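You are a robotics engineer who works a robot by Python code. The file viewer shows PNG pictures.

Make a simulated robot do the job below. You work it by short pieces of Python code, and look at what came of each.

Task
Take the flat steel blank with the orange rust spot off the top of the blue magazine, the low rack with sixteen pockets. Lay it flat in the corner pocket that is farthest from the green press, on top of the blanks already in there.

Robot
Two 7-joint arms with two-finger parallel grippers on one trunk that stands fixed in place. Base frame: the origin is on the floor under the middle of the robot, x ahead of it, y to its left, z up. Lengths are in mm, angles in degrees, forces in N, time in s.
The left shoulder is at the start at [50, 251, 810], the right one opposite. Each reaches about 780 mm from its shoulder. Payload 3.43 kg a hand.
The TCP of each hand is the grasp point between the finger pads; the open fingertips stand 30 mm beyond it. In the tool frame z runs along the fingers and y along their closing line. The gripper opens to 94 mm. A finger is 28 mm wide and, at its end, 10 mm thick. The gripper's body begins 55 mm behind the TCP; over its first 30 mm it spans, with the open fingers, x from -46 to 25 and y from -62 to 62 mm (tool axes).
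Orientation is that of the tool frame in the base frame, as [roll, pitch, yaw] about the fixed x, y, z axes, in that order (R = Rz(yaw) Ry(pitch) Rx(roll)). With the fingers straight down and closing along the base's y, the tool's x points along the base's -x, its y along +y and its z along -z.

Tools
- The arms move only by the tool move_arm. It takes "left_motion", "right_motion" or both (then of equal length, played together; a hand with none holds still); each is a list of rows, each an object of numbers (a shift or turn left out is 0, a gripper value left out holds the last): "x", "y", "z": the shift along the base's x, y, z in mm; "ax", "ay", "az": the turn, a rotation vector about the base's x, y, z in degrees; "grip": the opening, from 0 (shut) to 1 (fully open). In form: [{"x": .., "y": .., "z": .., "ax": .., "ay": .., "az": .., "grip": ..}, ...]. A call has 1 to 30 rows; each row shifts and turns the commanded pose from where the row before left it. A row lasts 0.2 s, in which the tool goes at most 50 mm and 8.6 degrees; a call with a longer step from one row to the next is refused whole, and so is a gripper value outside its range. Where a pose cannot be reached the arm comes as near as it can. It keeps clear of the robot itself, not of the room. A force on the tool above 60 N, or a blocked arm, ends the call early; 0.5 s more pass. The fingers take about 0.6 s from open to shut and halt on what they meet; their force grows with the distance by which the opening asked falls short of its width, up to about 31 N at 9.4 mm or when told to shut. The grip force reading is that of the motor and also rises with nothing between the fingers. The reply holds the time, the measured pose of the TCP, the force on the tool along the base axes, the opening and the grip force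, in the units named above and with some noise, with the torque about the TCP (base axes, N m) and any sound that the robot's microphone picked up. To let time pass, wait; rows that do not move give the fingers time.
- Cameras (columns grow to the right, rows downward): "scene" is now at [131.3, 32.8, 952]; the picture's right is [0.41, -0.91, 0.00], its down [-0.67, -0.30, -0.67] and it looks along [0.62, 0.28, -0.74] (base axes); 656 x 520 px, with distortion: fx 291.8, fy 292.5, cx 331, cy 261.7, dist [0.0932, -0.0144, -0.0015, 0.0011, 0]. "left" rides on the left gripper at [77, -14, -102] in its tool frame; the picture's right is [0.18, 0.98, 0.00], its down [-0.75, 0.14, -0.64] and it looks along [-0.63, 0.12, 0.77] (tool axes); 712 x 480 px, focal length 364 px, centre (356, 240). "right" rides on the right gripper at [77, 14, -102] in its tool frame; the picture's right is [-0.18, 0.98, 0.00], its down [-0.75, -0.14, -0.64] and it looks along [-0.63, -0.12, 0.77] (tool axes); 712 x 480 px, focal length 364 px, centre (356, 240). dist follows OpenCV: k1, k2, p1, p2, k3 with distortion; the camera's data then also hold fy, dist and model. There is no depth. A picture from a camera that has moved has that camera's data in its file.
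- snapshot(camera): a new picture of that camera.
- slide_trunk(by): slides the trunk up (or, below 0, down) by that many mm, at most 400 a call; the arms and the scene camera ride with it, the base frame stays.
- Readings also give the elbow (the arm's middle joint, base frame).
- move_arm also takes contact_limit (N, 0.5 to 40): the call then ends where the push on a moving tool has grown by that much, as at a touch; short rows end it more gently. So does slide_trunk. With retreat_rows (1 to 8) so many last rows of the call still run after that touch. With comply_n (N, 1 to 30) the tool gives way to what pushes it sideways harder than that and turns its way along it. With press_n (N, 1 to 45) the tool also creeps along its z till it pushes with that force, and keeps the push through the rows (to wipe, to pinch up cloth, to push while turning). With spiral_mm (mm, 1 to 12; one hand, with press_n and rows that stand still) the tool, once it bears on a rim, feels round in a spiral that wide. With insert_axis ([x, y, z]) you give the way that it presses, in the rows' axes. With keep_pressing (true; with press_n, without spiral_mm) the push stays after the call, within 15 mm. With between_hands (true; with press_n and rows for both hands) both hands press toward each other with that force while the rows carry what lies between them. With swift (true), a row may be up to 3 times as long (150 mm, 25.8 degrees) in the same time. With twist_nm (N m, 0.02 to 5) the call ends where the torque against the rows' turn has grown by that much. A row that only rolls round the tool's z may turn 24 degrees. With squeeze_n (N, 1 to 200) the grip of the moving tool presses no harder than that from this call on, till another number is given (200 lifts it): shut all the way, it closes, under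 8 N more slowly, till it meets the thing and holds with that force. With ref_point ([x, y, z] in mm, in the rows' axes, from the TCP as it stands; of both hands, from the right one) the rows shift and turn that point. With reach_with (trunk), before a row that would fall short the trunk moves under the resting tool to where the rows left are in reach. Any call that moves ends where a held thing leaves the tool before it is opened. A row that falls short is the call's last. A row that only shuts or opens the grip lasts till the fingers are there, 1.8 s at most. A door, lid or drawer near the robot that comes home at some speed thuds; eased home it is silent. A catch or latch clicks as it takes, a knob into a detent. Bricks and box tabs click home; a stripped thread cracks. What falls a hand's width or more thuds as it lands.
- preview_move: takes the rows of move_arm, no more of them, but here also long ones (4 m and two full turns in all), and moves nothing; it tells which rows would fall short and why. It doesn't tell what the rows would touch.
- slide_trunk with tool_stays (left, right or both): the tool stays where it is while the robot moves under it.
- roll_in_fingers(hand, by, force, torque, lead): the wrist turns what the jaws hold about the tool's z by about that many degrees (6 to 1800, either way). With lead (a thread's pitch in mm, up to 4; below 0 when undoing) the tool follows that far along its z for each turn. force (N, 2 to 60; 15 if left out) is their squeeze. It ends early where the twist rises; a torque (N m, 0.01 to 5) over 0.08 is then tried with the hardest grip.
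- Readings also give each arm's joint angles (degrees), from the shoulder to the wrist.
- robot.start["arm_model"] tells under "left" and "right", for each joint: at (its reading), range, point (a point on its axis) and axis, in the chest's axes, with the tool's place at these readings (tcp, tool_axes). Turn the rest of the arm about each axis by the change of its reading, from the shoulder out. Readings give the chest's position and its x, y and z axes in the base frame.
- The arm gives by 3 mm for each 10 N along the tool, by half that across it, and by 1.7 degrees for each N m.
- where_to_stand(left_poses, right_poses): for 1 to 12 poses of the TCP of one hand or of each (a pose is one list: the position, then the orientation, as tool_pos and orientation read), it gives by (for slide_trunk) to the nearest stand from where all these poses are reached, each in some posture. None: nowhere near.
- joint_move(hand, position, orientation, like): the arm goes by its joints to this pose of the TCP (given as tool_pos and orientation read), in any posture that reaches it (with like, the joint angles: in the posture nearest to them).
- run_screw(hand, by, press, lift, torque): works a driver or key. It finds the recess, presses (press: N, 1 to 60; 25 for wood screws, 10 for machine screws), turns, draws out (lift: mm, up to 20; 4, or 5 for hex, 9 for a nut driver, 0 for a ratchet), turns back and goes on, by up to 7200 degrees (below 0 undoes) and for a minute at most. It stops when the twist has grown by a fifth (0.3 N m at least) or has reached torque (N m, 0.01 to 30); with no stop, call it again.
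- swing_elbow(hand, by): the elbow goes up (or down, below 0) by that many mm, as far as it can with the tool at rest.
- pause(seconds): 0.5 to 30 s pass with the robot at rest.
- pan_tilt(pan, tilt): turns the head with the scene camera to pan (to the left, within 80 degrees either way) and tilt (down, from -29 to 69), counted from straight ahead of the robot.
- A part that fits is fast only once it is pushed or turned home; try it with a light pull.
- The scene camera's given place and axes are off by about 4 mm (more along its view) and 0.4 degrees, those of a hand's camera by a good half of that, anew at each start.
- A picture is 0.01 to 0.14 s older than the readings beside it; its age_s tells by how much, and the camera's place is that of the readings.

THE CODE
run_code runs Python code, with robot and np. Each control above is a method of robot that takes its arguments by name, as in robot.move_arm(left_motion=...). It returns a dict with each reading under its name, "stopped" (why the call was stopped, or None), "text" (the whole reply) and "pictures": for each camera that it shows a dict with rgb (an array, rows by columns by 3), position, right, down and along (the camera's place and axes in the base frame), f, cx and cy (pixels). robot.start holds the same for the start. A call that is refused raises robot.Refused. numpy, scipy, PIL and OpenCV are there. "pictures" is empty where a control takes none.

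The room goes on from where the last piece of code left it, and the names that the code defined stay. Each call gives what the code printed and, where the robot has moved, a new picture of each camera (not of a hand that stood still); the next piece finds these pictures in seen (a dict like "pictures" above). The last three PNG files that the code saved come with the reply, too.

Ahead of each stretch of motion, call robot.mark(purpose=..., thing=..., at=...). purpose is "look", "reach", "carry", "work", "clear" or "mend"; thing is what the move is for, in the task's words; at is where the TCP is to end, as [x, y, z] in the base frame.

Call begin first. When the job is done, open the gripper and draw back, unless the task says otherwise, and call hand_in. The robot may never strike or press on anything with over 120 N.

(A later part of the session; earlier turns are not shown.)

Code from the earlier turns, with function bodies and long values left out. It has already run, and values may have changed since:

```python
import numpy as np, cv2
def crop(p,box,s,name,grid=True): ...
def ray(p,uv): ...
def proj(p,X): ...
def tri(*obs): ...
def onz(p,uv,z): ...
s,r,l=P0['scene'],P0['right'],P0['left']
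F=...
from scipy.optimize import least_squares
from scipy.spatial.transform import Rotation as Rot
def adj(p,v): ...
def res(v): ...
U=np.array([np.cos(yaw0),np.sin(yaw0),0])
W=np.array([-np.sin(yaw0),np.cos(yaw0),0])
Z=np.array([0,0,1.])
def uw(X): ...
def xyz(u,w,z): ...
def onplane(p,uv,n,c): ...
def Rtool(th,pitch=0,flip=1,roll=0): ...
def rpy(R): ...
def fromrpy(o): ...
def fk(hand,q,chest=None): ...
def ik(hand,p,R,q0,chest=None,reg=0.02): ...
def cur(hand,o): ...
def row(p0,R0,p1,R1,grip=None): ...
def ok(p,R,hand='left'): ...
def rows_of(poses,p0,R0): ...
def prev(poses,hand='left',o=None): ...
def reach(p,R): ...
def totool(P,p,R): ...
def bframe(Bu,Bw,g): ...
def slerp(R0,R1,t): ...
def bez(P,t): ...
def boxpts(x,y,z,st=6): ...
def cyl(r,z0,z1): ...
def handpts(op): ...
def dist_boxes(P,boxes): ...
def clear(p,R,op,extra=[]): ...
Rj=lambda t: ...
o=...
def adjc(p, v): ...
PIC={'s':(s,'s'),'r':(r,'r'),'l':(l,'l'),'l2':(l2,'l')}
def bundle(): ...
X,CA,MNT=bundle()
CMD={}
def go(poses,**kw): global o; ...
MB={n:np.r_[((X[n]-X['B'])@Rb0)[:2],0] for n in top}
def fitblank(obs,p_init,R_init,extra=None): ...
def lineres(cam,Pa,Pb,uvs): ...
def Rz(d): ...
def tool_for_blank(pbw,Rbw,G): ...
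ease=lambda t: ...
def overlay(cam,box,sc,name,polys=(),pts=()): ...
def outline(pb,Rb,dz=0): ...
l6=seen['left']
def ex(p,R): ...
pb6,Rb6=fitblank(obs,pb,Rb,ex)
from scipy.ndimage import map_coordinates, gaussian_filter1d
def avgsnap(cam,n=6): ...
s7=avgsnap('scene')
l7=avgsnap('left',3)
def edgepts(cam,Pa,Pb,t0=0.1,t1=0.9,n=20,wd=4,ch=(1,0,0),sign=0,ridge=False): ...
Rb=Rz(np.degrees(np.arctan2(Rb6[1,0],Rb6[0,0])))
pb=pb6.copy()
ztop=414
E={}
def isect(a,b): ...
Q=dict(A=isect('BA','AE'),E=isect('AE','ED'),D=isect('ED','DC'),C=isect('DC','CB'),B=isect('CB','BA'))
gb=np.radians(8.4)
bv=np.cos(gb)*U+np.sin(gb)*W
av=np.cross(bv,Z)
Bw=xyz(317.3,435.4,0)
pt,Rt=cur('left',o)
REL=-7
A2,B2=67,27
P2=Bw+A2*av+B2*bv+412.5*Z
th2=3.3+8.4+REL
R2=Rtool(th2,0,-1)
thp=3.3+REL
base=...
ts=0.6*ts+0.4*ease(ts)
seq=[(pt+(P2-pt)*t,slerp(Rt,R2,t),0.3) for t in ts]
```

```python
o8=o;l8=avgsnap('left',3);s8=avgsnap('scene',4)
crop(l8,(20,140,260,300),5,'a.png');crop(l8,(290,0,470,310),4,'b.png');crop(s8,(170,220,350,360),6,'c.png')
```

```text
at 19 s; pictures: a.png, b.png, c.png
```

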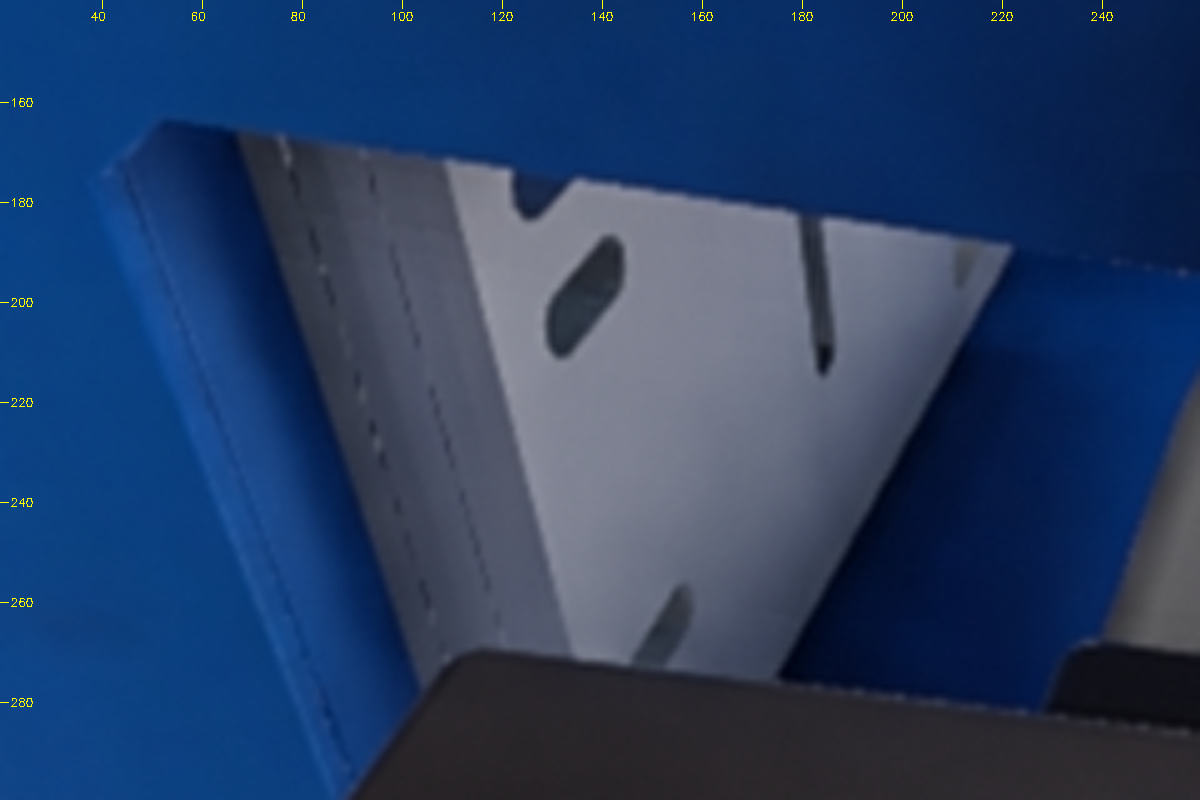

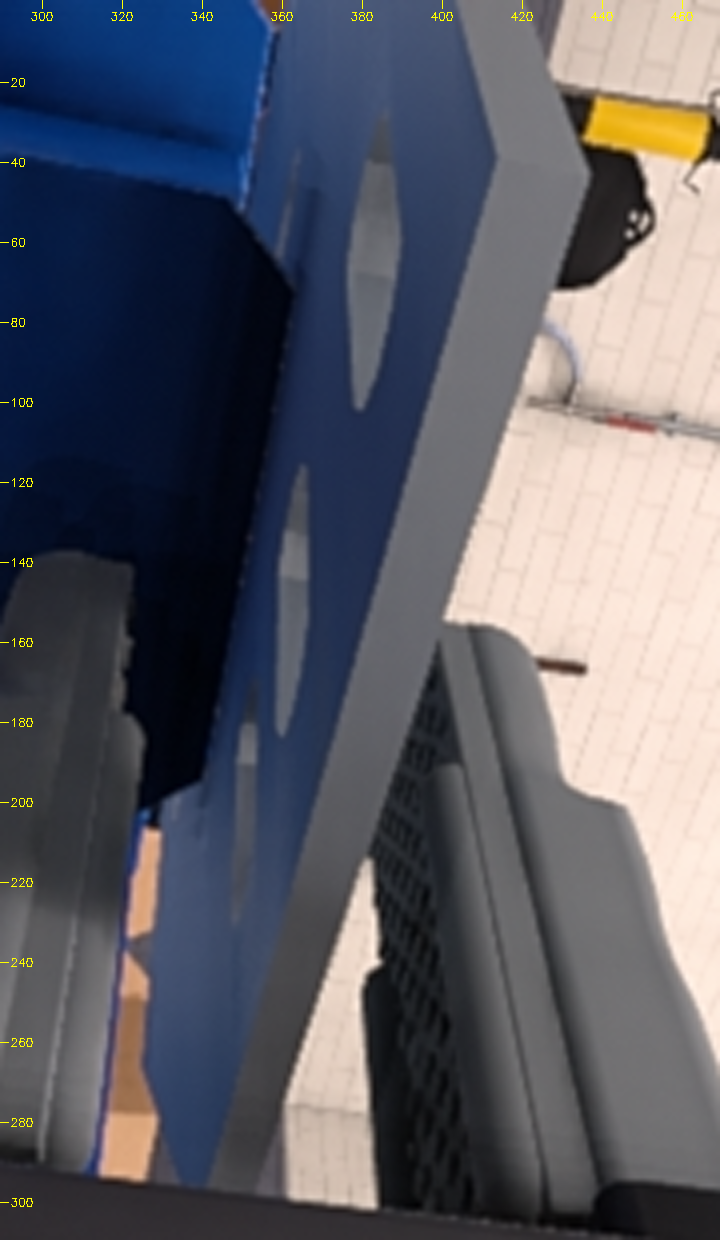

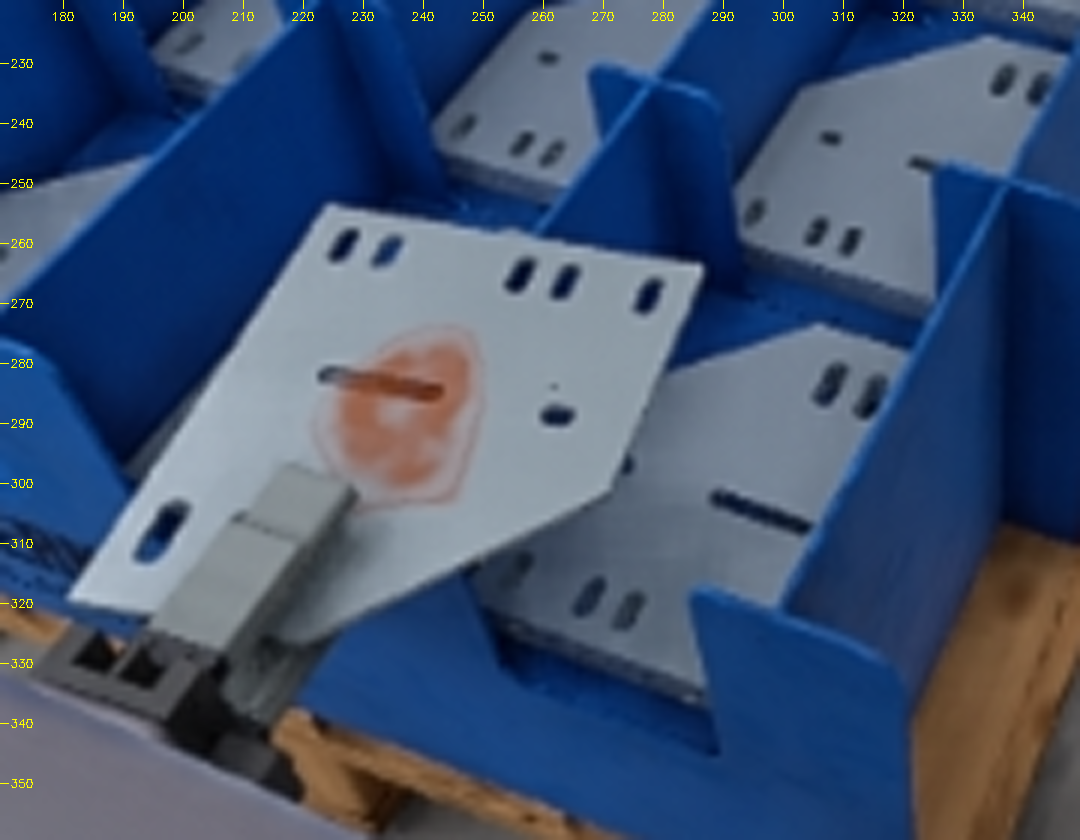

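```python
def raw(q,k):
    # undo the mount correction so that the bundle can redo it
    v=MNT[k];M2=np.stack([q['right'],q['down'],q['along']],1);M=M2@Rot.from_rotvec(np.radians(v[3:])).as_matrix().T
    p=dict(q);p['right'],p['down'],p['along']=M.T;p['position']=q['position']-M@v[:3];return p
PIC.update({'l6':(l6,'l'),'l7':(raw(l7,'l'),'l'),'l8':(raw(l8,'l'),'l'),'s8':(raw(s8,'s'),'s')})
F['p_s3']['l8']=(136.6,199)
F['p_lend2']=dict(l=(272.7,161.6),l8=(184.3,214.5))
F['tabTL']=dict(l8=(362.5,72),l7=(360.3,65),l6=(358.5,66))
F['tabTR']=dict(l8=(339.7,194),l7=(345,119),l6=(334,118))
F['Bt2']=dict(l8=(436.7,43),l7=(353.3,295.8),s8=(180.8,319))
F['Bb2']=dict(l8=(413.7,38.5),l7=(341.3,295))
MNT_old=MNT
X,CA,MNT=bundle()
for n in X:print(n,uw(X[n]))
c8=CA['l8'];zs=X['p_s3'][2]
print('stack front top',[uw(onz(c8,uv,zs)) for uv in[(108.7,172),(133.8,270)]],[uw(onz(CA['l'],uv,zs)) for uv in[(260,104.3),(343,115)]])
print('stack right',[uw(onz(c8,uv,zs)) for uv in[(222,189),(175.5,274)]])
uf=uw(X['tabTR'])[0]
print('stack bottom',[uw(onplane(c8,uv,U,419.5)) for uv in[(67,166),(103,276)]],'slot bottom',[uw(onplane(c8,uv,U,uf)) for uv in[(38,176),(85,297)]],'slot side',[uw(onplane(c8,uv,U,uf)) for uv in[(53,163.5),(222,188.5)]])
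```

```text
[[-1.1   2.05 -4.84 -0.45 -0.23 -0.08]
 [ 1.13  2.3  -1.   -0.15 -0.08  0.1 ]
 [-0.49  1.61  2.83  0.21  0.03  0.13]] [411.02 289.38] 34.505895959033374 82
A [545.69 292.84 410.67]
s1 [562.61 272.74 410.83]
s2 [581.53 273.2  410.63]
s3 [640.23 273.31 411.18]
ln [583.   207.82 411.02]
lf [634.56 207.93 411.04]
E [714.15 294.04 411.19]
B [543.75  98.   411.03]
C [631.17  98.63 411.  ]
s4 [659.98 273.43 411.09]
s5 [696.36 273.55 411.31]
p_hole [506.85 344.28 289.39]
p_s4 [441.19 322.82 289.39]
p_s3 [441.23 303.97 289.45]
p_t3 [583.91 272.98 289.38]
p_C [616.57 293.91 289.38]
p_D [536.92 375.63 289.4 ]
p_lend [506.49 297.79 289.41]
x_cross [636.37 378.95 403.84]
f_T1 [407.77 380.21 402.37]
q_hole [509.38 520.05 287.96]
D [717.19 176.79 411.18]
hole [682.74 207.64 411.04]
x2 [861.58 203.54 405.19]
p_lend2 [505.64 247.61 289.27]
tabTL [403.07 408.86 408.68]
tabTR [401.97 353.42 408.27]
Bt2 [319.71 435.14 414.61]
Bb2 [319.56 435.12 410.68]
stack front top [array([421.87, 333.01, 289.45]), array([421.27, 262.99, 289.45])] [array([420.85, 232.16, 289.45]), array([421.58, 345.99, 289.45])]
stack right [array([610.39, 210.28, 289.45]), array([473.25, 208.97, 289.45])]
stack bottom [array([419.5 , 334.35, 271.04]), array([419.5 , 255.92, 270.34])] slot bottom [array([401.97, 337.97, 269.67]), array([401.97, 255.14, 268.91])] slot side [array([401.97, 346.01, 278.52]), array([401.97, 346.41, 352.9 ])]
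at 19 s; pictures: none, as the robot has not moved
```

```python
pc,Rcmd=CMD['pose']
go([(pc+0.4*Z,Rcmd,0.0),(pc+0.4*Z,Rcmd),(pc+0.4*Z,Rcmd)]);
o9=o;s9=avgsnap('scene',4);l9=avgsnap('left',2)
```

```text
stopped None t 20.3 uw [353.31 372.18 412.  ] err [-0.44 -0.91 -0.8 ] [0.05 0.61 0.  ]
{'left_contact_force': [0.0, -0.3, 0.8], 'left_moment': [-0.09, 0.27, -0.01], 'left_opening': 8.5, 'left_grip_force': 31.2, 'left_joint angles': [22.1, 63.2, -101.6, 94.7, -75.2, -84.6, 58.4], 'chest position': [-0.1, -0.1, 810.5]}
["left joints allow a turn about the tool's z of: [230.0, -110.0]"]
at 20 s; pictures: scene, left
```

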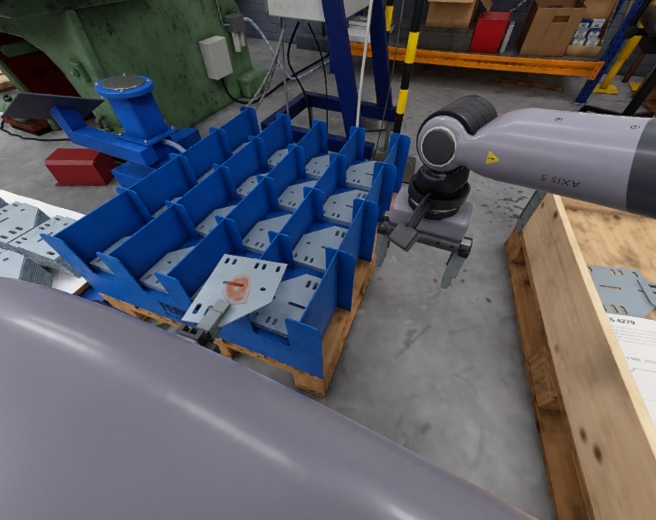

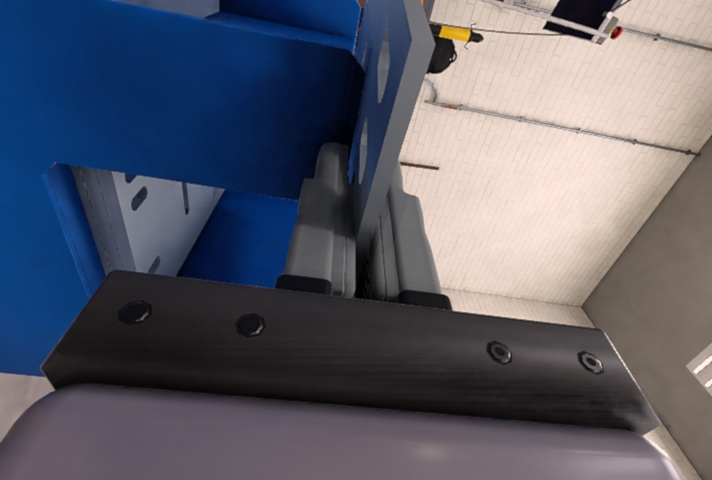

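```python
pt,Rt=cur('left',o)
Pm=xyz(443,308.4,440)
robot.mark(purpose='carry',thing='flat steel blank with the orange rust spot',at=[float(a) for a in xyz(436,308.4,312)])
pc,Rcmd=CMD['pose'];off=pc-pt
Rm=Rz(-8.4)@Rcmd
ctrl=[pc,pc+45*Z,xyz(365,312,452)+off,Pm+off+1.5*Z]
ts=np.linspace(0,1,10)[1:];ts=0.45*ts+0.55*ease(ts)
seq=[(bez(ctrl,t),slerp(Rcmd,Rm,ease(t))) for t in ts]
for p,R in seq:print(uw(p).round(0),clear(p,R,9))
go(seq+[seq[-1]]*2);
o10=o;s10=avgsnap('scene');l10=avgsnap('left',3);r10=avgsnap('right',4)
crop(s10,(215,215,365,365),7,'a.png');crop(r10,(512,0,712,200),5,'b.png')
```

```text
[354. 372. 421.] {'fing': 15, 'body': 103, 'wrist': 158, 'cam': 139}
[355. 368. 432.] {'fing': 17, 'body': 102, 'wrist': 157, 'cam': 137}
[358. 361. 441.] {'fing': 22, 'body': 99, 'wrist': 154, 'cam': 132}
[365. 349. 447.] {'fing': 25, 'body': 92, 'wrist': 147, 'cam': 124}
[375. 336. 449.] {'fing': 27, 'body': 80, 'wrist': 135, 'cam': 111}
[391. 324. 449.] {'fing': 22, 'body': 64, 'wrist': 119, 'cam': 92}
[409. 315. 447.] {'fing': 24, 'body': 44, 'wrist': 99, 'cam': 71}
[428. 311. 444.] {'fing': 23, 'body': 25, 'wrist': 80, 'cam': 51}
[443. 309. 442.] {'fing': 20, 'body': 10, 'wrist': 64, 'cam': 35}
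stopped None t 23.4 uw [445.11 308.79 441.4 ] err [ 1.65 -0.4  -0.9 ] [ 0.1  -0.01  0.1 ]
{'left_contact_force': [0.6, 0.0, -9.1], 'left_moment': [0.02, 0.71, -0.03], 'left_opening': 8.6, 'left_grip_force': 30.4, 'left_joint angles': [33.5, 59.4, -98.8, 95.3, -73.9, -69.5, 53.2], 'chest position': [-0.2, -1.1, 809.6]}
["left joints allow a turn about the tool's z of: [230.0, -120.0]"]
at 23 s; pictures: scene, left, a.png, b.png
```

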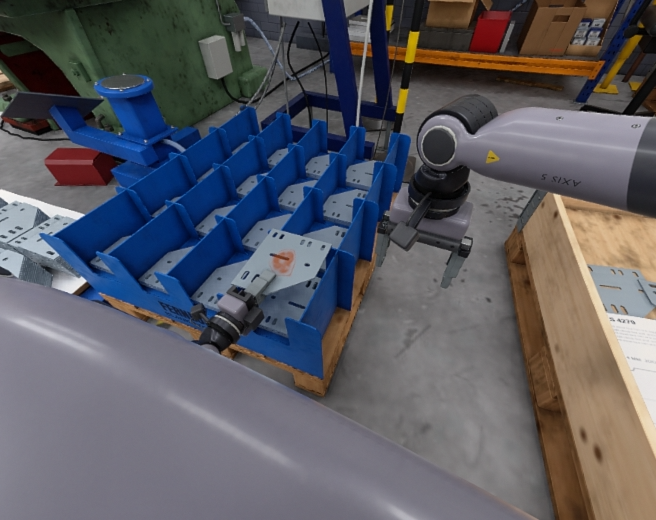

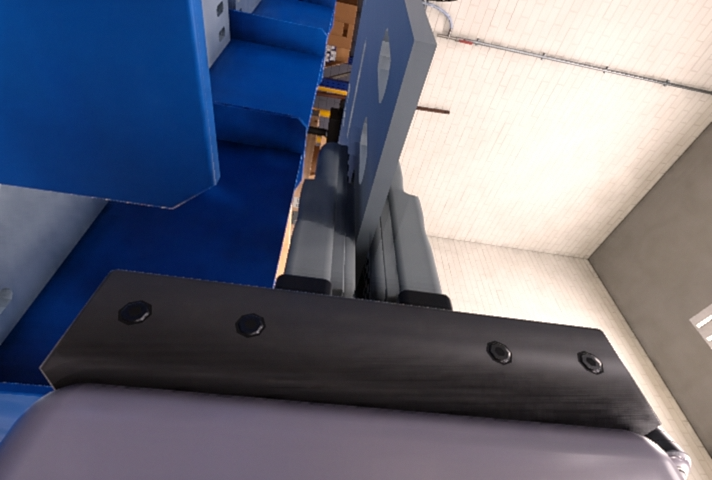

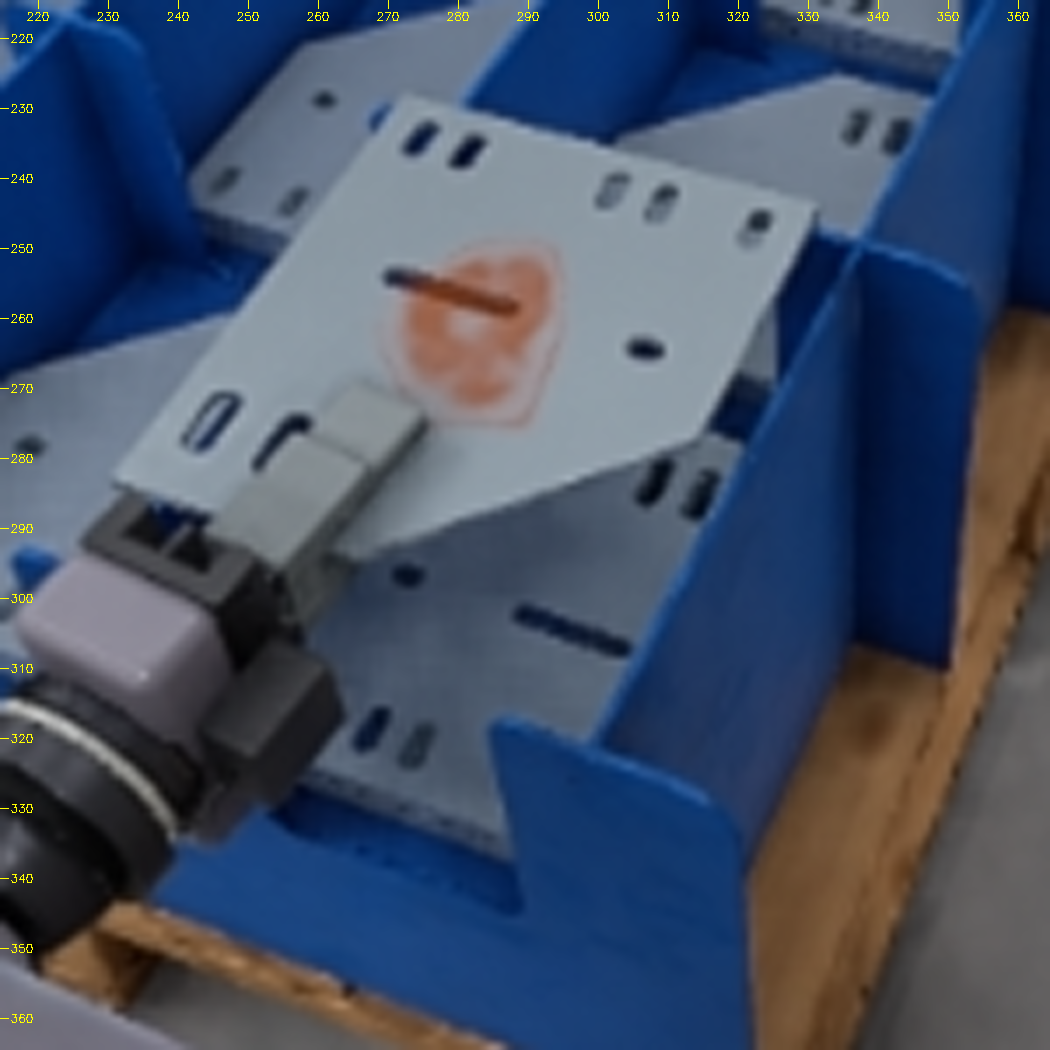

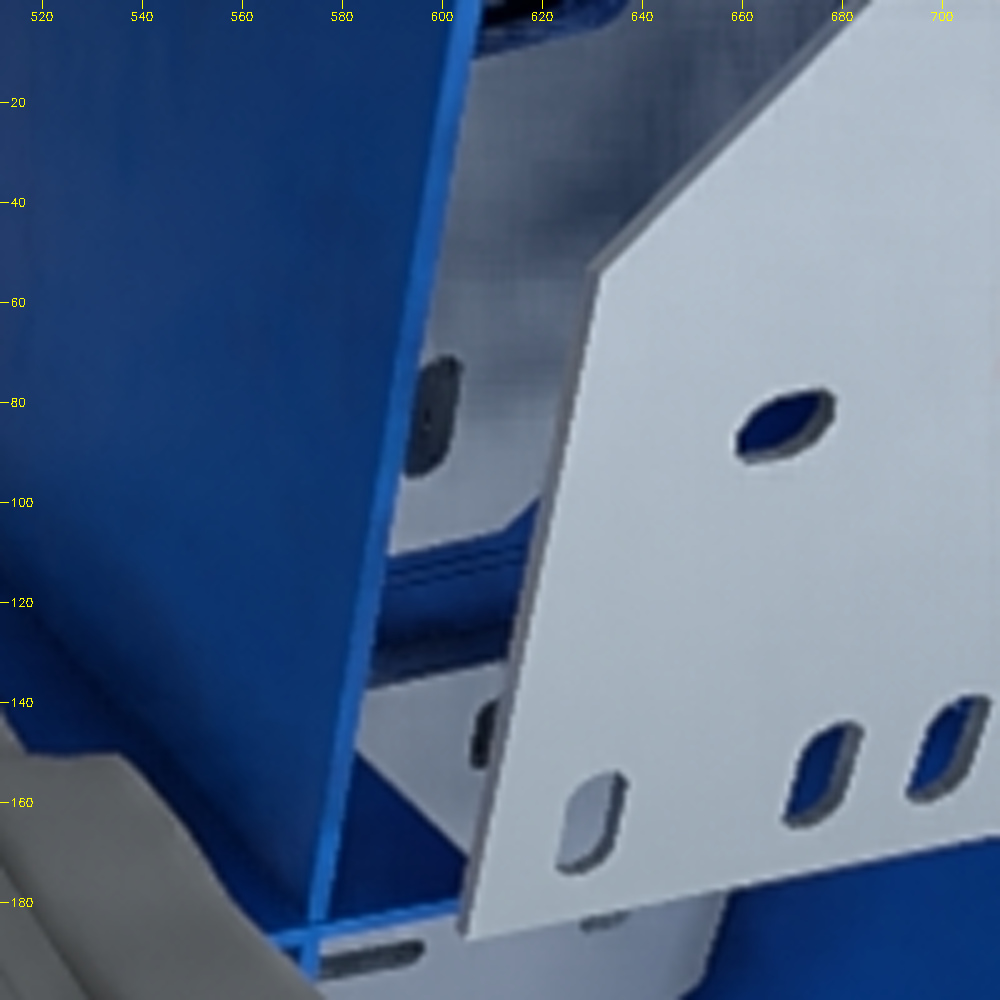

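```python
def fitline_w(cam,uv,z,u0=520):
    P=np.array([uw(onz(cam,a,z(a) if callable(z) else z)) for a in uv]);m=np.ones(len(P),bool)
    for i in range(3):
        k=np.polyfit(P[m,0]-u0,P[m,1],1);e=P[:,1]-np.polyval(k,P[:,0]-u0);m=np.abs(e)<max(0.4,2*np.std(e[m]))
    return round(k[1],2),round(np.degrees(k[0]),2),round(np.std(e[m]),2),int(m.sum())
zw=407.5
sS=adjc(s,MNT['s']);rS=adjc(r,MNT['r']);lS=adjc(l,MNT['l'])
for nm,cam,segs in(('scene0',sS,((379,415,625),(205,415,525))),('scene10',s10,((205,415,625),)),('left0',lS,((379,415,625),)),('right10',r10,((205,470,625),))):
    for w,u0,u1 in segs:
        wd=2.5 if 'scene' in nm else 5
        uv=edgepts(cam,xyz(u0,w,zw),xyz(u1,w,zw),0,1,n=40,wd=wd,ch=(-1,0,1),ridge=True)
        e1=edgepts(cam,xyz(u0,w,zw),xyz(u1,w,zw),0,1,n=40,wd=wd+1,ch=(-1,0,1),sign=1)
        e2=edgepts(cam,xyz(u0,w,zw),xyz(u1,w,zw),0,1,n=40,wd=wd+1,ch=(-1,0,1),sign=-1)
        print(nm,w,'ridge',fitline_w(cam,uv,zw),'edges',fitline_w(cam,e1,zw),fitline_w(cam,e2,zw))
crop(l10,(180,0,450,310),4,'a.png')
overlay(s10,(215,215,365,365),7,'b.png',[([xyz(406,w,zw),xyz(634,w,zw)],(255,255,0)) for w in(205,379.3)])
```

```text
scene0 379 ridge (np.float64(376.26), np.float64(-0.19), np.float64(1.05), 35) edges (np.float64(381.31), np.float64(-0.08), np.float64(0.48), 35) (np.float64(373.36), np.float64(-0.55), np.float64(0.92), 40)
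scene0 205 ridge (np.float64(202.48), np.float64(-0.55), np.float64(0.17), 40) edges (np.float64(206.6), np.float64(-0.26), np.float64(0.16), 40) (np.float64(199.55), np.float64(-0.78), np.float64(0.15), 40)
scene10 205 ridge (np.float64(202.6), np.float64(-0.34), np.float64(0.5), 38) edges (np.float64(206.55), np.float64(-0.38), np.float64(0.23), 36) (np.float64(199.53), np.float64(-0.77), np.float64(0.24), 34)
left0 379 ridge (np.float64(378.31), np.float64(-0.34), np.float64(0.16), 36) edges (np.float64(380.65), np.float64(-0.28), np.float64(0.16), 34) (np.float64(376.24), np.float64(-0.64), np.float64(0.12), 39)
right10 205 ridge (np.float64(202.88), np.float64(-0.38), np.float64(0.2), 38) edges (np.float64(205.11), np.float64(-0.39), np.float64(0.17), 40) (np.float64(201.17), np.float64(-0.45), np.float64(0.13), 39)
at 23 s; pictures: a.png, b.png
```

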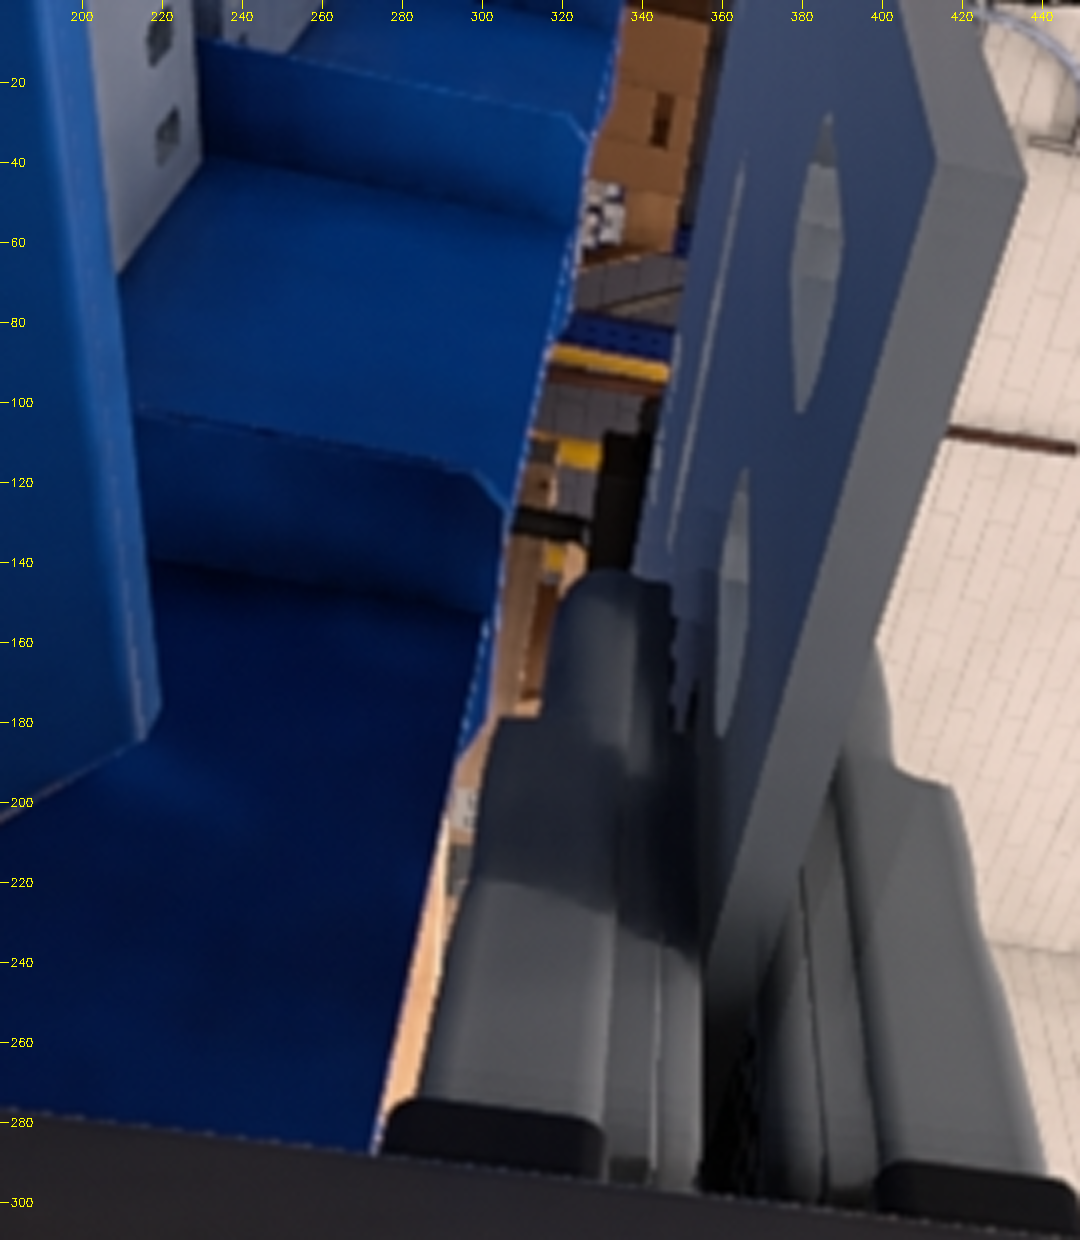

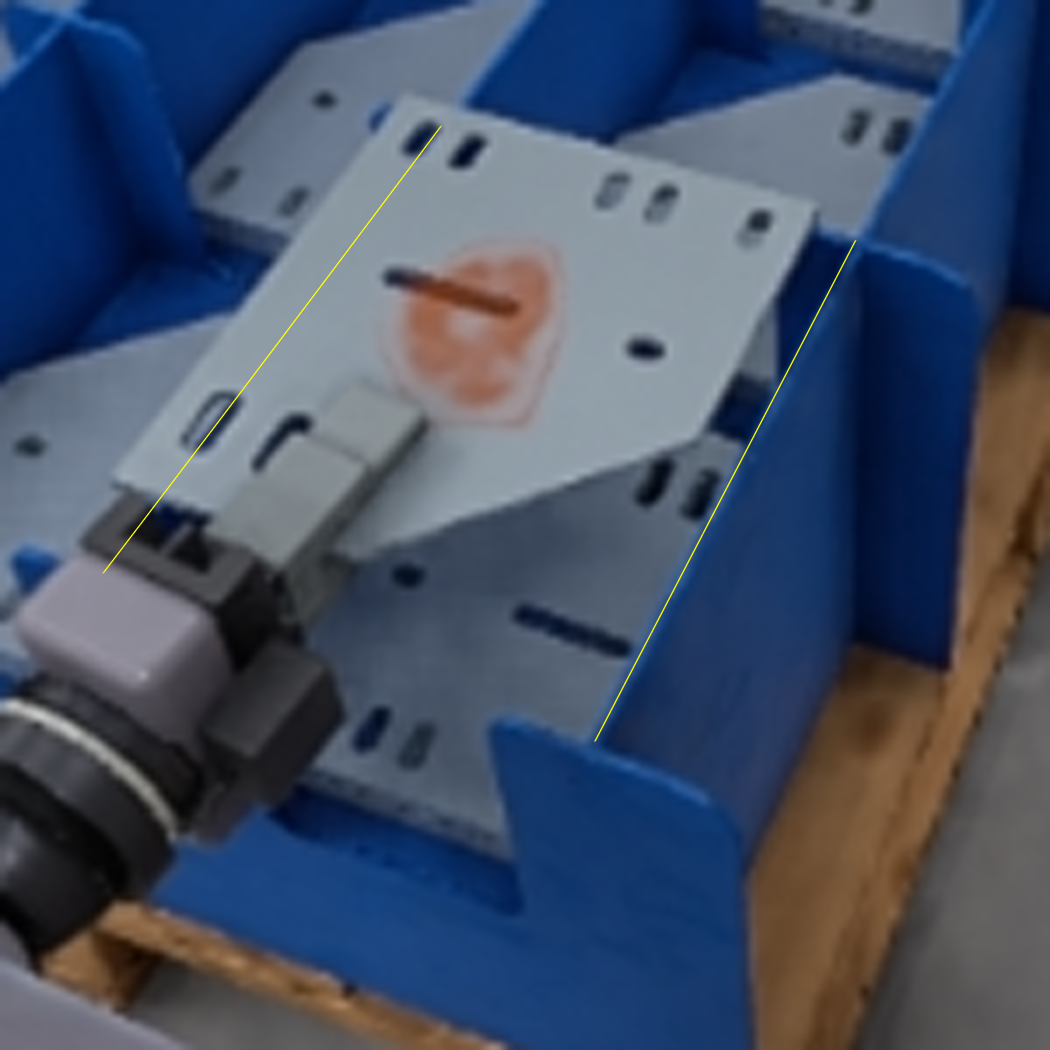

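```python
DIM=dict(w=165.5,L=195,c=86,d=78)
def corners(dm): return dict(B=np.array([0,0,0.]),C=np.array([dm['c'],0,0]),D=np.array([dm['w'],dm['d'],0]),E=np.array([dm['w'],dm['L'],0]),A=np.array([0,dm['L'],0]))
def collect(spec,pb,Rb):
    K=corners(DIM);out=[]
    for cam,e,dz,t0,t1,wd,sign in spec:
        Pa,Pb=[pb+Rb@(K[n]+[0,0,dz]) for n in e]
        uv=edgepts(cam,Pa,Pb,t0,t1,n=14,wd=wd,ch=(0.6,0.4,0),sign=sign);out.append((cam,e,dz,uv))
    return out
def fit_edges(data,pb,Rb,free_dims=True,zprior=None):
    def unpack(v):
        dm={k:DIM[k]+v[6+i] for i,k in enumerate('wLcd')}
        return pb+v[:3],Rot.from_rotvec(np.radians(v[3:6])).as_matrix()@Rb,dm
    def res(v,per=False):
        p,R,dm=unpack(v);K=corners(dm);out=[]
        for cam,e,dz,uv in data:
            Pa,Pb=[p+R@(K[n]+[0,0,dz]) for n in e]
            n=None;rr=[]
            for a in uv:
                o_,d_=ray(cam,a);nn=np.cross(Pa-o_,Pb-o_);rr.append(d_@nn/np.linalg.norm(nn)*cam['f'])
            out.append(np.array(rr))
        if per:return out
        return np.r_[np.concatenate(out)/0.5,v[6:]/(1.0 if free_dims else 0.05)]
    so=least_squares(res,np.zeros(10),loss='soft_l1')
    print([(e,dz,round(float(np.median(x)),2),round(float(np.std(x)),2)) for (c,e,dz,u),x in zip(data,res(so.x,True))])
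    return unpack(so.x)
def show(pb,Rb,dm=None):
    K=corners(dm or DIM);print({n:uw(pb+Rb@K[n]).round(1).tolist() for n in'BAEDC'},'yaw',round(np.degrees(np.arctan2(Rb[:,1]@W,Rb[:,1]@U)),2),'pitch',round(-np.degrees(Rb[2,1]),2),'roll(right up)',round(np.degrees(Rb[2,0]),2))
s10,l10,r10=[dict(c) for c in(s10,l10,r10)]
pt,Rt=cur('left',o)
MBk=dict(MB);MB.update(corners(DIM))
pb,Rb=fitblank([(s10,dict(A=(271.3,227.8),E=(331,243.4),D=(314.3,277),B=(230.7,283))),(r10,dict(D=(631.6,54.5),E=(605.2,187.3))),(l10,dict(B=(436,44)))],xyz(421,376,443),Rz(3.3-90))
show(pb,Rb)
spec10=lambda s_,r_,l_:[(s_,'BA',0,0.05,0.93,1.5,0),(s_,'AE',0,0.07,0.93,1.5,0),(s_,'ED',0,0.1,0.9,1.5,0),(s_,'DC',0,0.15,0.75,1.5,0),
 (r_,'ED',0,0.07,0.93,1.8,0),(r_,'EA',0,0.05,0.5,2,0),(r_,'DC',0,0.05,0.45,1.8,0),
 (l_,'BC',0,0.03,0.3,4,0),(l_,'BC',-4,0.03,0.4,4,0),(l_,'BA',0,0.01,0.08,4,0),(l_,'EA',-4,0.1,0.55,3,0)]
for it in range(2):
    data=collect(spec10(s10,r10,l10),pb,Rb);pb,Rb,dm=fit_edges(data,pb,Rb);show(pb,Rb,dm);print(dm)
print('wall top by left cam',[uw(onplane(l10,uv,W,205.5)) for uv in[(299,162),(287,220),(274,285),(310.5,110)]],'tab',[uw(onplane(l10,uv,U,633.5)) for uv in[(306.5,127),(297,117),(220,102.5)]])
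```

```text
rms px 0.29220723360853057 sd [0.26 0.08 0.1  0.33 0.3  0.16]
{'B': [419.3, 375.0, 443.0], 'A': [614.2, 380.9, 439.4], 'E': [619.2, 215.5, 435.8], 'D': [502.2, 212.0, 437.9], 'C': [421.9, 289.0, 441.1]} yaw 1.75 pitch 1.06 roll(right up) -1.27
[('BA', 0, -0.07, 0.08), ('AE', 0, -0.29, 0.15), ('ED', 0, -0.3, 0.15), ('DC', 0, 0.05, 0.1), ('ED', 0, 0.08, 0.06), ('EA', 0, -0.06, 0.15), ('DC', 0, 0.11, 0.52), ('BC', 0, 0.03, 0.14), ('BC', -4, 0.03, 0.07), ('BA', 0, 0.0, 0.12), ('EA', -4, -0.32, 0.81)]
{'B': [418.8, 375.2, 443.1], 'A': [614.6, 379.7, 438.8], 'E': [618.4, 213.7, 437.4], 'D': [501.0, 211.0, 439.9], 'C': [420.8, 288.5, 442.3]} yaw 1.32 pitch 1.24 roll(right up) -0.49
{'w': np.float64(166.07843755285165), 'L': np.float64(195.95740480269728), 'c': np.float64(86.67316046084596), 'd': np.float64(78.48754259570259)}
[('BA', 0, -0.06, 0.08), ('AE', 0, -0.24, 0.11), ('ED', 0, -0.18, 0.15), ('DC', 0, 0.06, 0.08), ('ED', 0, 0.05, 0.08), ('EA', 0, -0.05, 0.12), ('DC', 0, 0.13, 0.52), ('BC', 0, -0.01, 0.84), ('BC', -4, 0.07, 0.15), ('BA', 0, 0.02, 0.08), ('EA', -4, 0.22, 1.72)]
{'B': [418.7, 375.2, 443.0], 'A': [614.0, 379.1, 439.9], 'E': [617.3, 212.9, 438.7], 'D': [500.8, 210.6, 440.5], 'C': [420.4, 288.7, 442.4]} yaw 1.15 pitch 0.92 roll(right up) -0.41
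{'w': np.float64(166.23921183847565), 'L': np.float64(195.34486944366057), 'c': np.float64(86.51887869792823), 'd': np.float64(78.83082481092745)}
wall top by left cam [array([616.37, 205.5 , 405.94]), array([543.94, 205.5 , 406.57]), array([485.94, 205.5 , 407.33]), array([709.42, 205.5 , 405.88])] tab [array([633.5 , 229.85, 408.46]), array([633.5 , 237.45, 399.96]), array([633.5 , 238.22, 337.83])]
at 23 s; pictures: none, as the robot has not moved
```

```python
DIM.update(w=166.2,L=195.4,c=86.5,d=78.6)
def rel(dp=np.zeros(3),dR=np.eye(3),about=None):
    # commanded pose after turning by dR about a point and shifting by dp
    pc,Rc=CMD['pose'];pm,_=cur('left',o)
    about=pm if about is None else about
    return pc+(dR@(pm-about)-(pm-about))+dp,dR@Rc
ctr=pb+Rb@np.array([83,100,0])
Pn,Rn=rel(-3.2*W-24*Z,Rz(-1.55),ctr)
pc,Rc=CMD['pose']
seq=[(pc+(Pn-pc)*[k,k,kz],slerp(Rc,Rn,k)) for k,kz in((0.5,0.3),(1,0.7),(1,1),(1,1),(1,1))]
dRb=Rz(-1.55);pb11=ctr+dRb@(pb-ctr)-3.2*W-24*Z;Rb11=dRb@Rb
go(seq);
o11=o;s11=avgsnap('scene');l11=avgsnap('left',3);r11=avgsnap('right',4)
crop(s11,(215,215,365,345),7,'a.png');crop(r11,(542,0,712,200),5,'b.png')
```

```text
stopped None t 24.6 uw [444.22 307.14 417.  ] err [ 0.36 -0.96 -1.3 ] [ 0.29 -0.13 -0.05]
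{'left_contact_force': [0.4, -0.6, -8.6], 'left_moment': [0.07, 0.7, -0.01], 'left_opening': 8.6, 'left_grip_force': 31.0, 'left_joint angles': [32.9, 56.1, -100.6, 89.0, -76.5, -70.1, 57.3], 'chest position': [-0.2, -1.1, 809.6]}
["left joints allow a turn about the tool's z of: [230.0, -110.0]"]
at 25 s; pictures: scene, left, a.png, b.png
```

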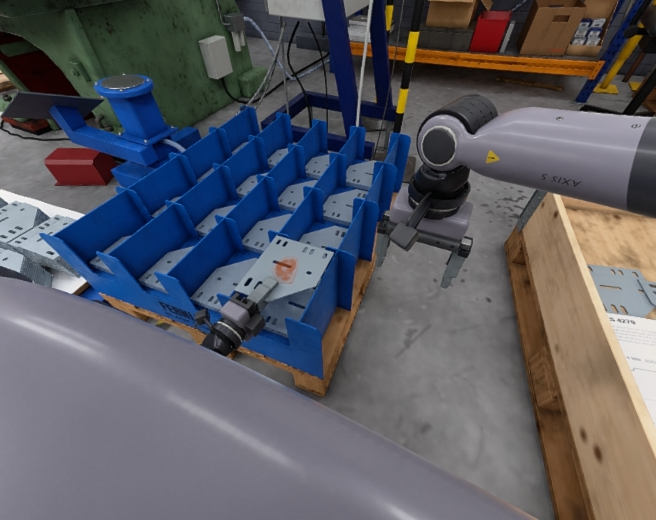

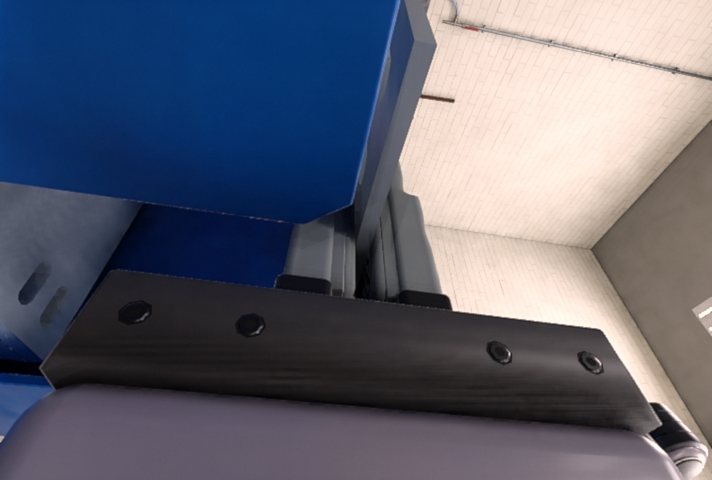

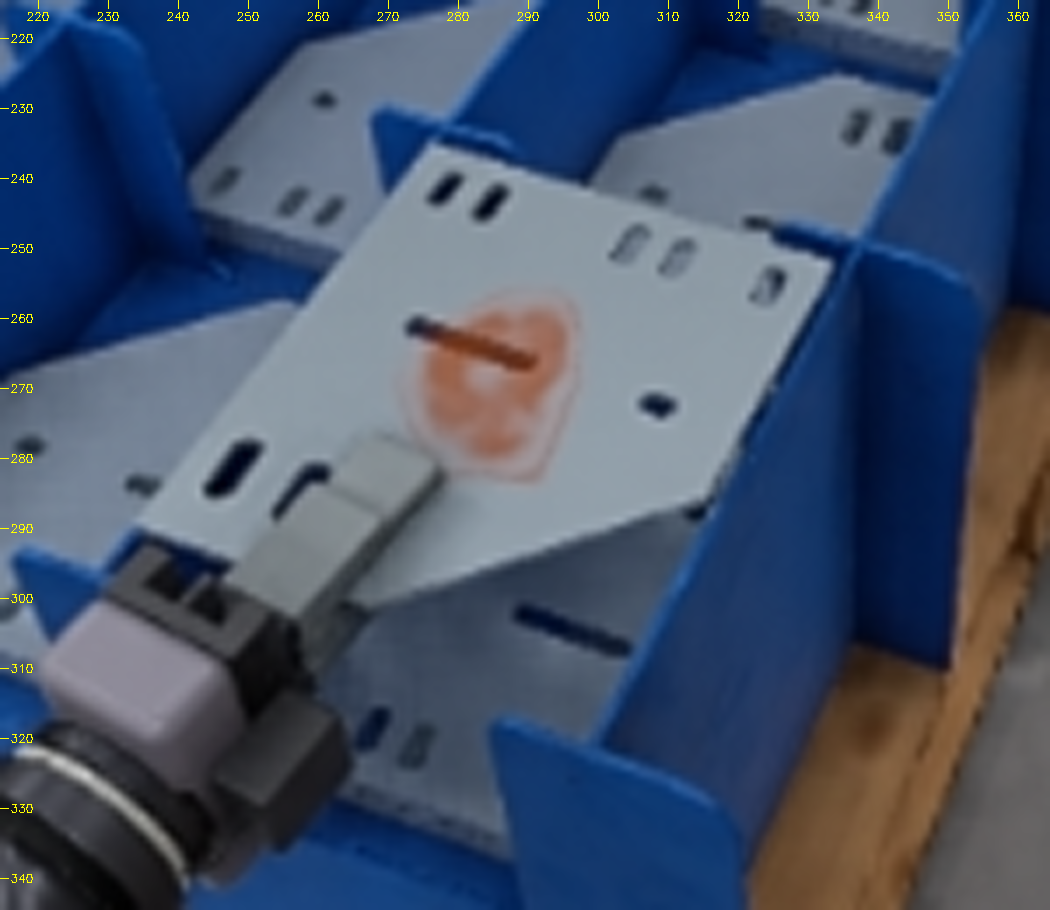

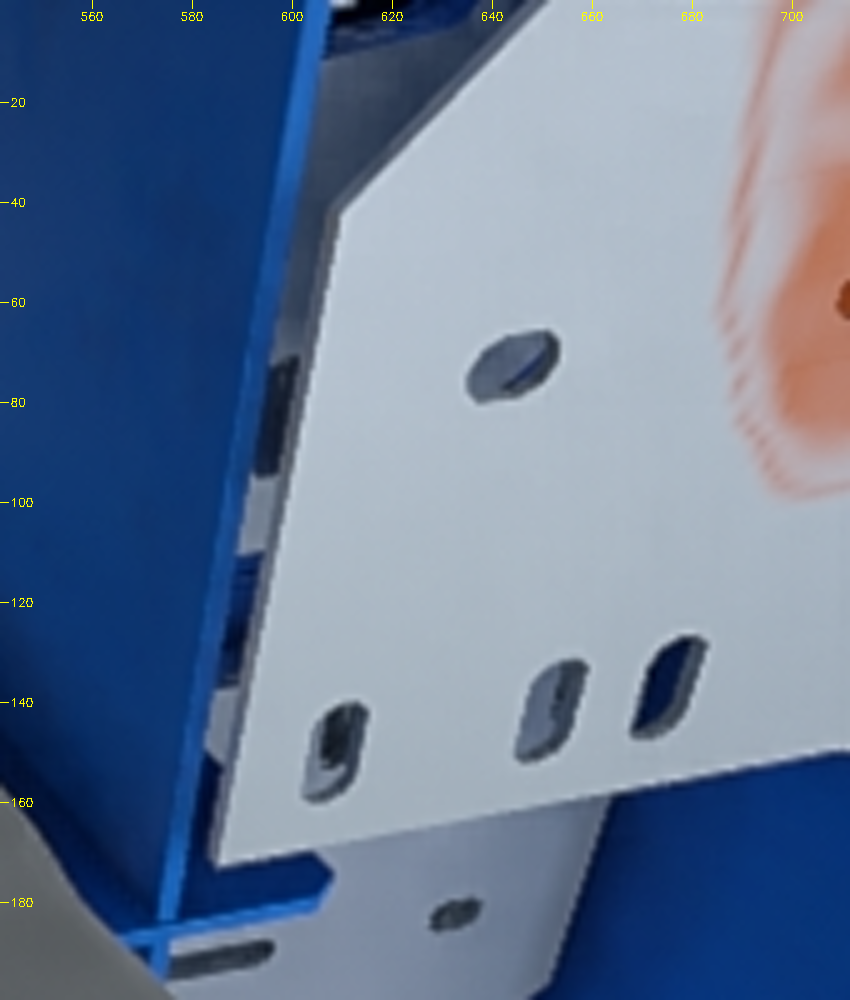

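```python
spec11=[(s11,'BA',0,0.05,0.93,1.5,0),(s11,'AE',0,0.07,0.93,1.5,0),(s11,'ED',0,0.1,0.9,1.2,0),(s11,'DC',0,0.15,0.75,1.5,0),
 (r11,'ED',0,0.07,0.93,1.5,0),(r11,'EA',0,0.05,0.6,2,0),(r11,'DC',0,0.05,0.35,1.5,0),
 (l11,'BC',0,0.03,0.3,4,0),(l11,'BC',-4,0.03,0.3,4,0),(l11,'BA',0,0.01,0.08,4,0)]
pb,Rb=pb11,Rb11
for it in range(2):
    pb,Rb,dm=fit_edges(collect(spec11,pb,Rb),pb,Rb);show(pb,Rb,dm)
print(dm)
for zw in(405,406.5,408):
    e1=edgepts(r11,xyz(480,203,zw),xyz(620,203,zw),0,1,n=40,wd=4,ch=(-1,0,1),sign=1)
    uvs=edgepts(s10,xyz(415,203,zw),xyz(625,203,zw),0,1,n=40,wd=2.5,ch=(-1,0,1),ridge=True)
    uvl=edgepts(lS,xyz(415,379,zw),xyz(625,379,zw),0,1,n=40,wd=5,ch=(-1,0,1),ridge=True)
    uvs2=edgepts(sS,xyz(415,379,zw),xyz(625,379,zw),0,1,n=40,wd=2,ch=(0,1,0),ridge=True)
    print(zw,'right wall inner',fitline_w(r11,e1,zw)[:2],'scene ridge R',fitline_w(s10,uvs,zw)[:2],'left wall ridge',fitline_w(lS,uvl,zw)[:2],fitline_w(sS,uvs2,zw))
```

```text
[('BA', 0, 0.12, 0.11), ('AE', 0, -0.17, 0.28), ('ED', 0, -0.11, 0.06), ('DC', 0, -0.12, 0.07), ('ED', 0, 0.03, 0.09), ('EA', 0, -0.1, 0.12), ('DC', 0, 0.09, 0.1), ('BC', 0, -0.03, 0.13), ('BC', -4, 0.01, 0.08), ('BA', 0, -0.1, 1.85)]
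{'B': [420.0, 374.8, 418.8], 'A': [615.0, 371.7, 417.8], 'E': [612.3, 205.5, 416.2], 'D': [497.5, 207.3, 416.8], 'C': [418.6, 288.1, 418.0]} yaw -0.91 pitch 0.31 roll(right up) -0.55
[('BA', 0, 0.01, 0.11), ('AE', 0, -0.12, 0.26), ('ED', 0, -0.18, 0.1), ('DC', 0, 0.06, 0.07), ('ED', 0, 0.06, 0.08), ('EA', 0, -0.11, 0.14), ('DC', 0, 0.15, 0.62), ('BC', 0, 0.03, 0.79), ('BC', -4, 0.02, 0.07), ('BA', 0, -0.15, 1.9)]
{'B': [419.8, 374.6, 418.8], 'A': [614.8, 371.4, 418.0], 'E': [612.1, 205.3, 416.4], 'D': [496.9, 207.2, 416.9], 'C': [418.4, 287.7, 417.9]} yaw -0.92 pitch 0.22 roll(right up) -0.56
{'w': np.float64(166.1336114679792), 'L': np.float64(194.97537371805294), 'c': np.float64(86.81823649217108), 'd': np.float64(79.7282248076683)}
405 right wall inner (np.float64(205.67), np.float64(0.12)) scene ridge R (np.float64(203.45), np.float64(-0.36)) left wall ridge (np.float64(378.59), np.float64(-0.37)) (np.float64(383.28), np.float64(-1.01), np.float64(2.0), 40)
406.5 right wall inner (np.float64(205.41), np.float64(-0.18)) scene ridge R (np.float64(202.92), np.float64(-0.35)) left wall ridge (np.float64(378.43), np.float64(-0.34)) (np.float64(382.48), np.float64(-1.55), np.float64(1.91), 38)
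408 right wall inner (np.float64(204.81), np.float64(-0.34)) scene ridge R (np.float64(202.44), np.float64(-0.32)) left wall ridge (np.float64(378.25), np.float64(-0.37)) (np.float64(381.52), np.float64(-1.71), np.float64(1.88), 38)
at 25 s; pictures: none, as the robot has not moved
```

```python
Wr=Rz(-0.35)@W;Ur=Rz(-0.35)@U
def Rp(d): return Rot.from_rotvec(Wr*np.radians(d)).as_matrix()
pc,Rc=CMD['pose'];pm,Rmeas=cur('left',o)
prof=[(-8,0,0),(-18,0,0),(-33,1,-1),(-48,2.5,-3),(-63,4,-5),(-78,5.5,-7),(-90,6.6,-8),(-97,6.8,-8),(-102.5,6.8,-8)]
seq=[(pc+0.4*Wr+dz*Z+du*Ur,Rp(ph)@Rc) for dz,ph,du in prof]
print([clear(p-pc+pm,R,9) for p,R in seq[2::3]])
t=prev(seq,o=o);print(t)
go(seq,contact_limit=4);
```

```text
[{'fing': 18, 'body': 9, 'wrist': 61, 'cam': 32}, {'fing': 18, 'body': 9, 'wrist': 65, 'cam': 37}, {'fing': 0, 'body': 8, 'wrist': 66, 'cam': 38}]
every row is in reach
stopped None t 29.1 uw [435.8  308.83 314.8 ] err [-0.13  0.26 -1.  ] [-0.23 -0.01 -0.01]
{'left_contact_force': [0.8, -0.3, -9.4], 'left_moment': [0.0, 0.71, 0.02], 'left_opening': 8.6, 'left_grip_force': 31.1, 'left_joint angles': [27.8, 42.6, -102.8, 65.3, -76.6, -67.7, 69.2], 'chest position': [0.3, 0.0, 809.3]}
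["left joints allow a turn about the tool's z of: [240.0, -100.0]"]
at 29 s; pictures: scene, left
```

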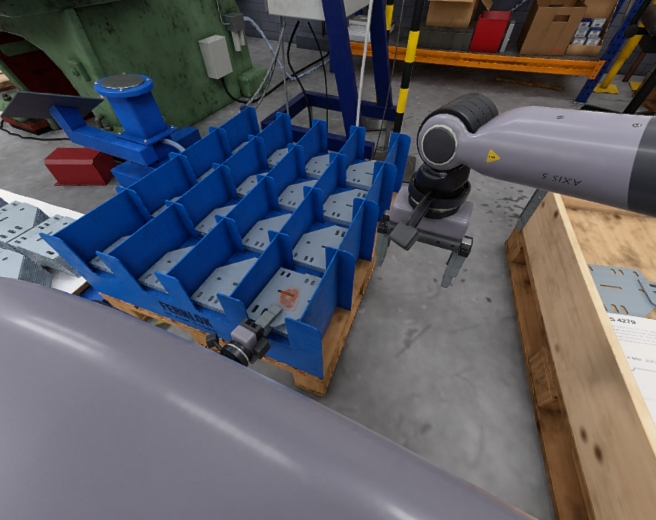

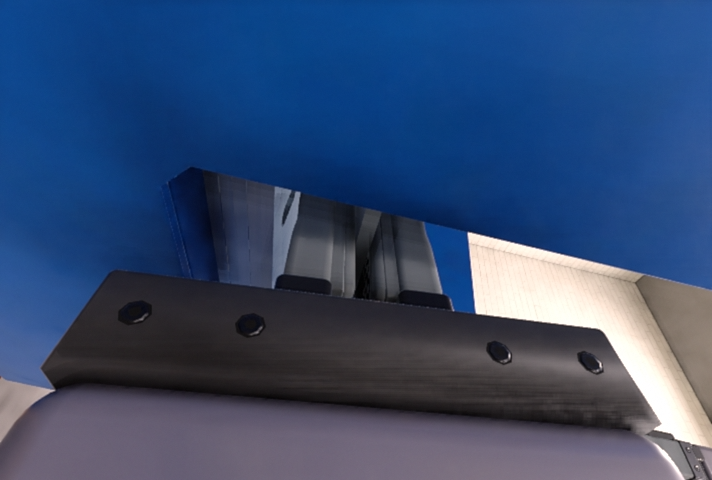

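```python
o12=o;l12=avgsnap('left',3);s12=avgsnap('scene',4);r12=avgsnap('right',3)
crop(l12,(150,150,490,320),3.5,'a.png');crop(s12,(225,245,345,360),8,'b.png');crop(r12,(562,0,712,150),6,'c.png')
print('stack top edge',[uw(onplane(l12,uv,U,421.3)) for uv in[(274.5,190),(273,283)]],'bottom',[uw(onplane(l12,uv,U,421.3)) for uv in[(203,172),(218,280)]])
print('slot',[uw(onplane(l12,uv,U,404)) for uv in[(163,185),(182,274),(191,166),(468,232)]])
print(uw(l12['position']))
```

```text
stack top edge [array([421.3 , 326.42, 290.54]), array([421.3 , 280.81, 290.91])] bottom [array([421.3 , 326.79, 270.5 ]), array([421.3 , 274.48, 269.71])]
slot [array([404.  , 336.02, 270.01]), array([404.  , 301.21, 268.46]), array([404.  , 343.54, 277.47]), array([404.  , 343.53, 338.09])]
[345.83 396.07 311.51]
at 29 s; pictures: a.png, b.png, c.png
```

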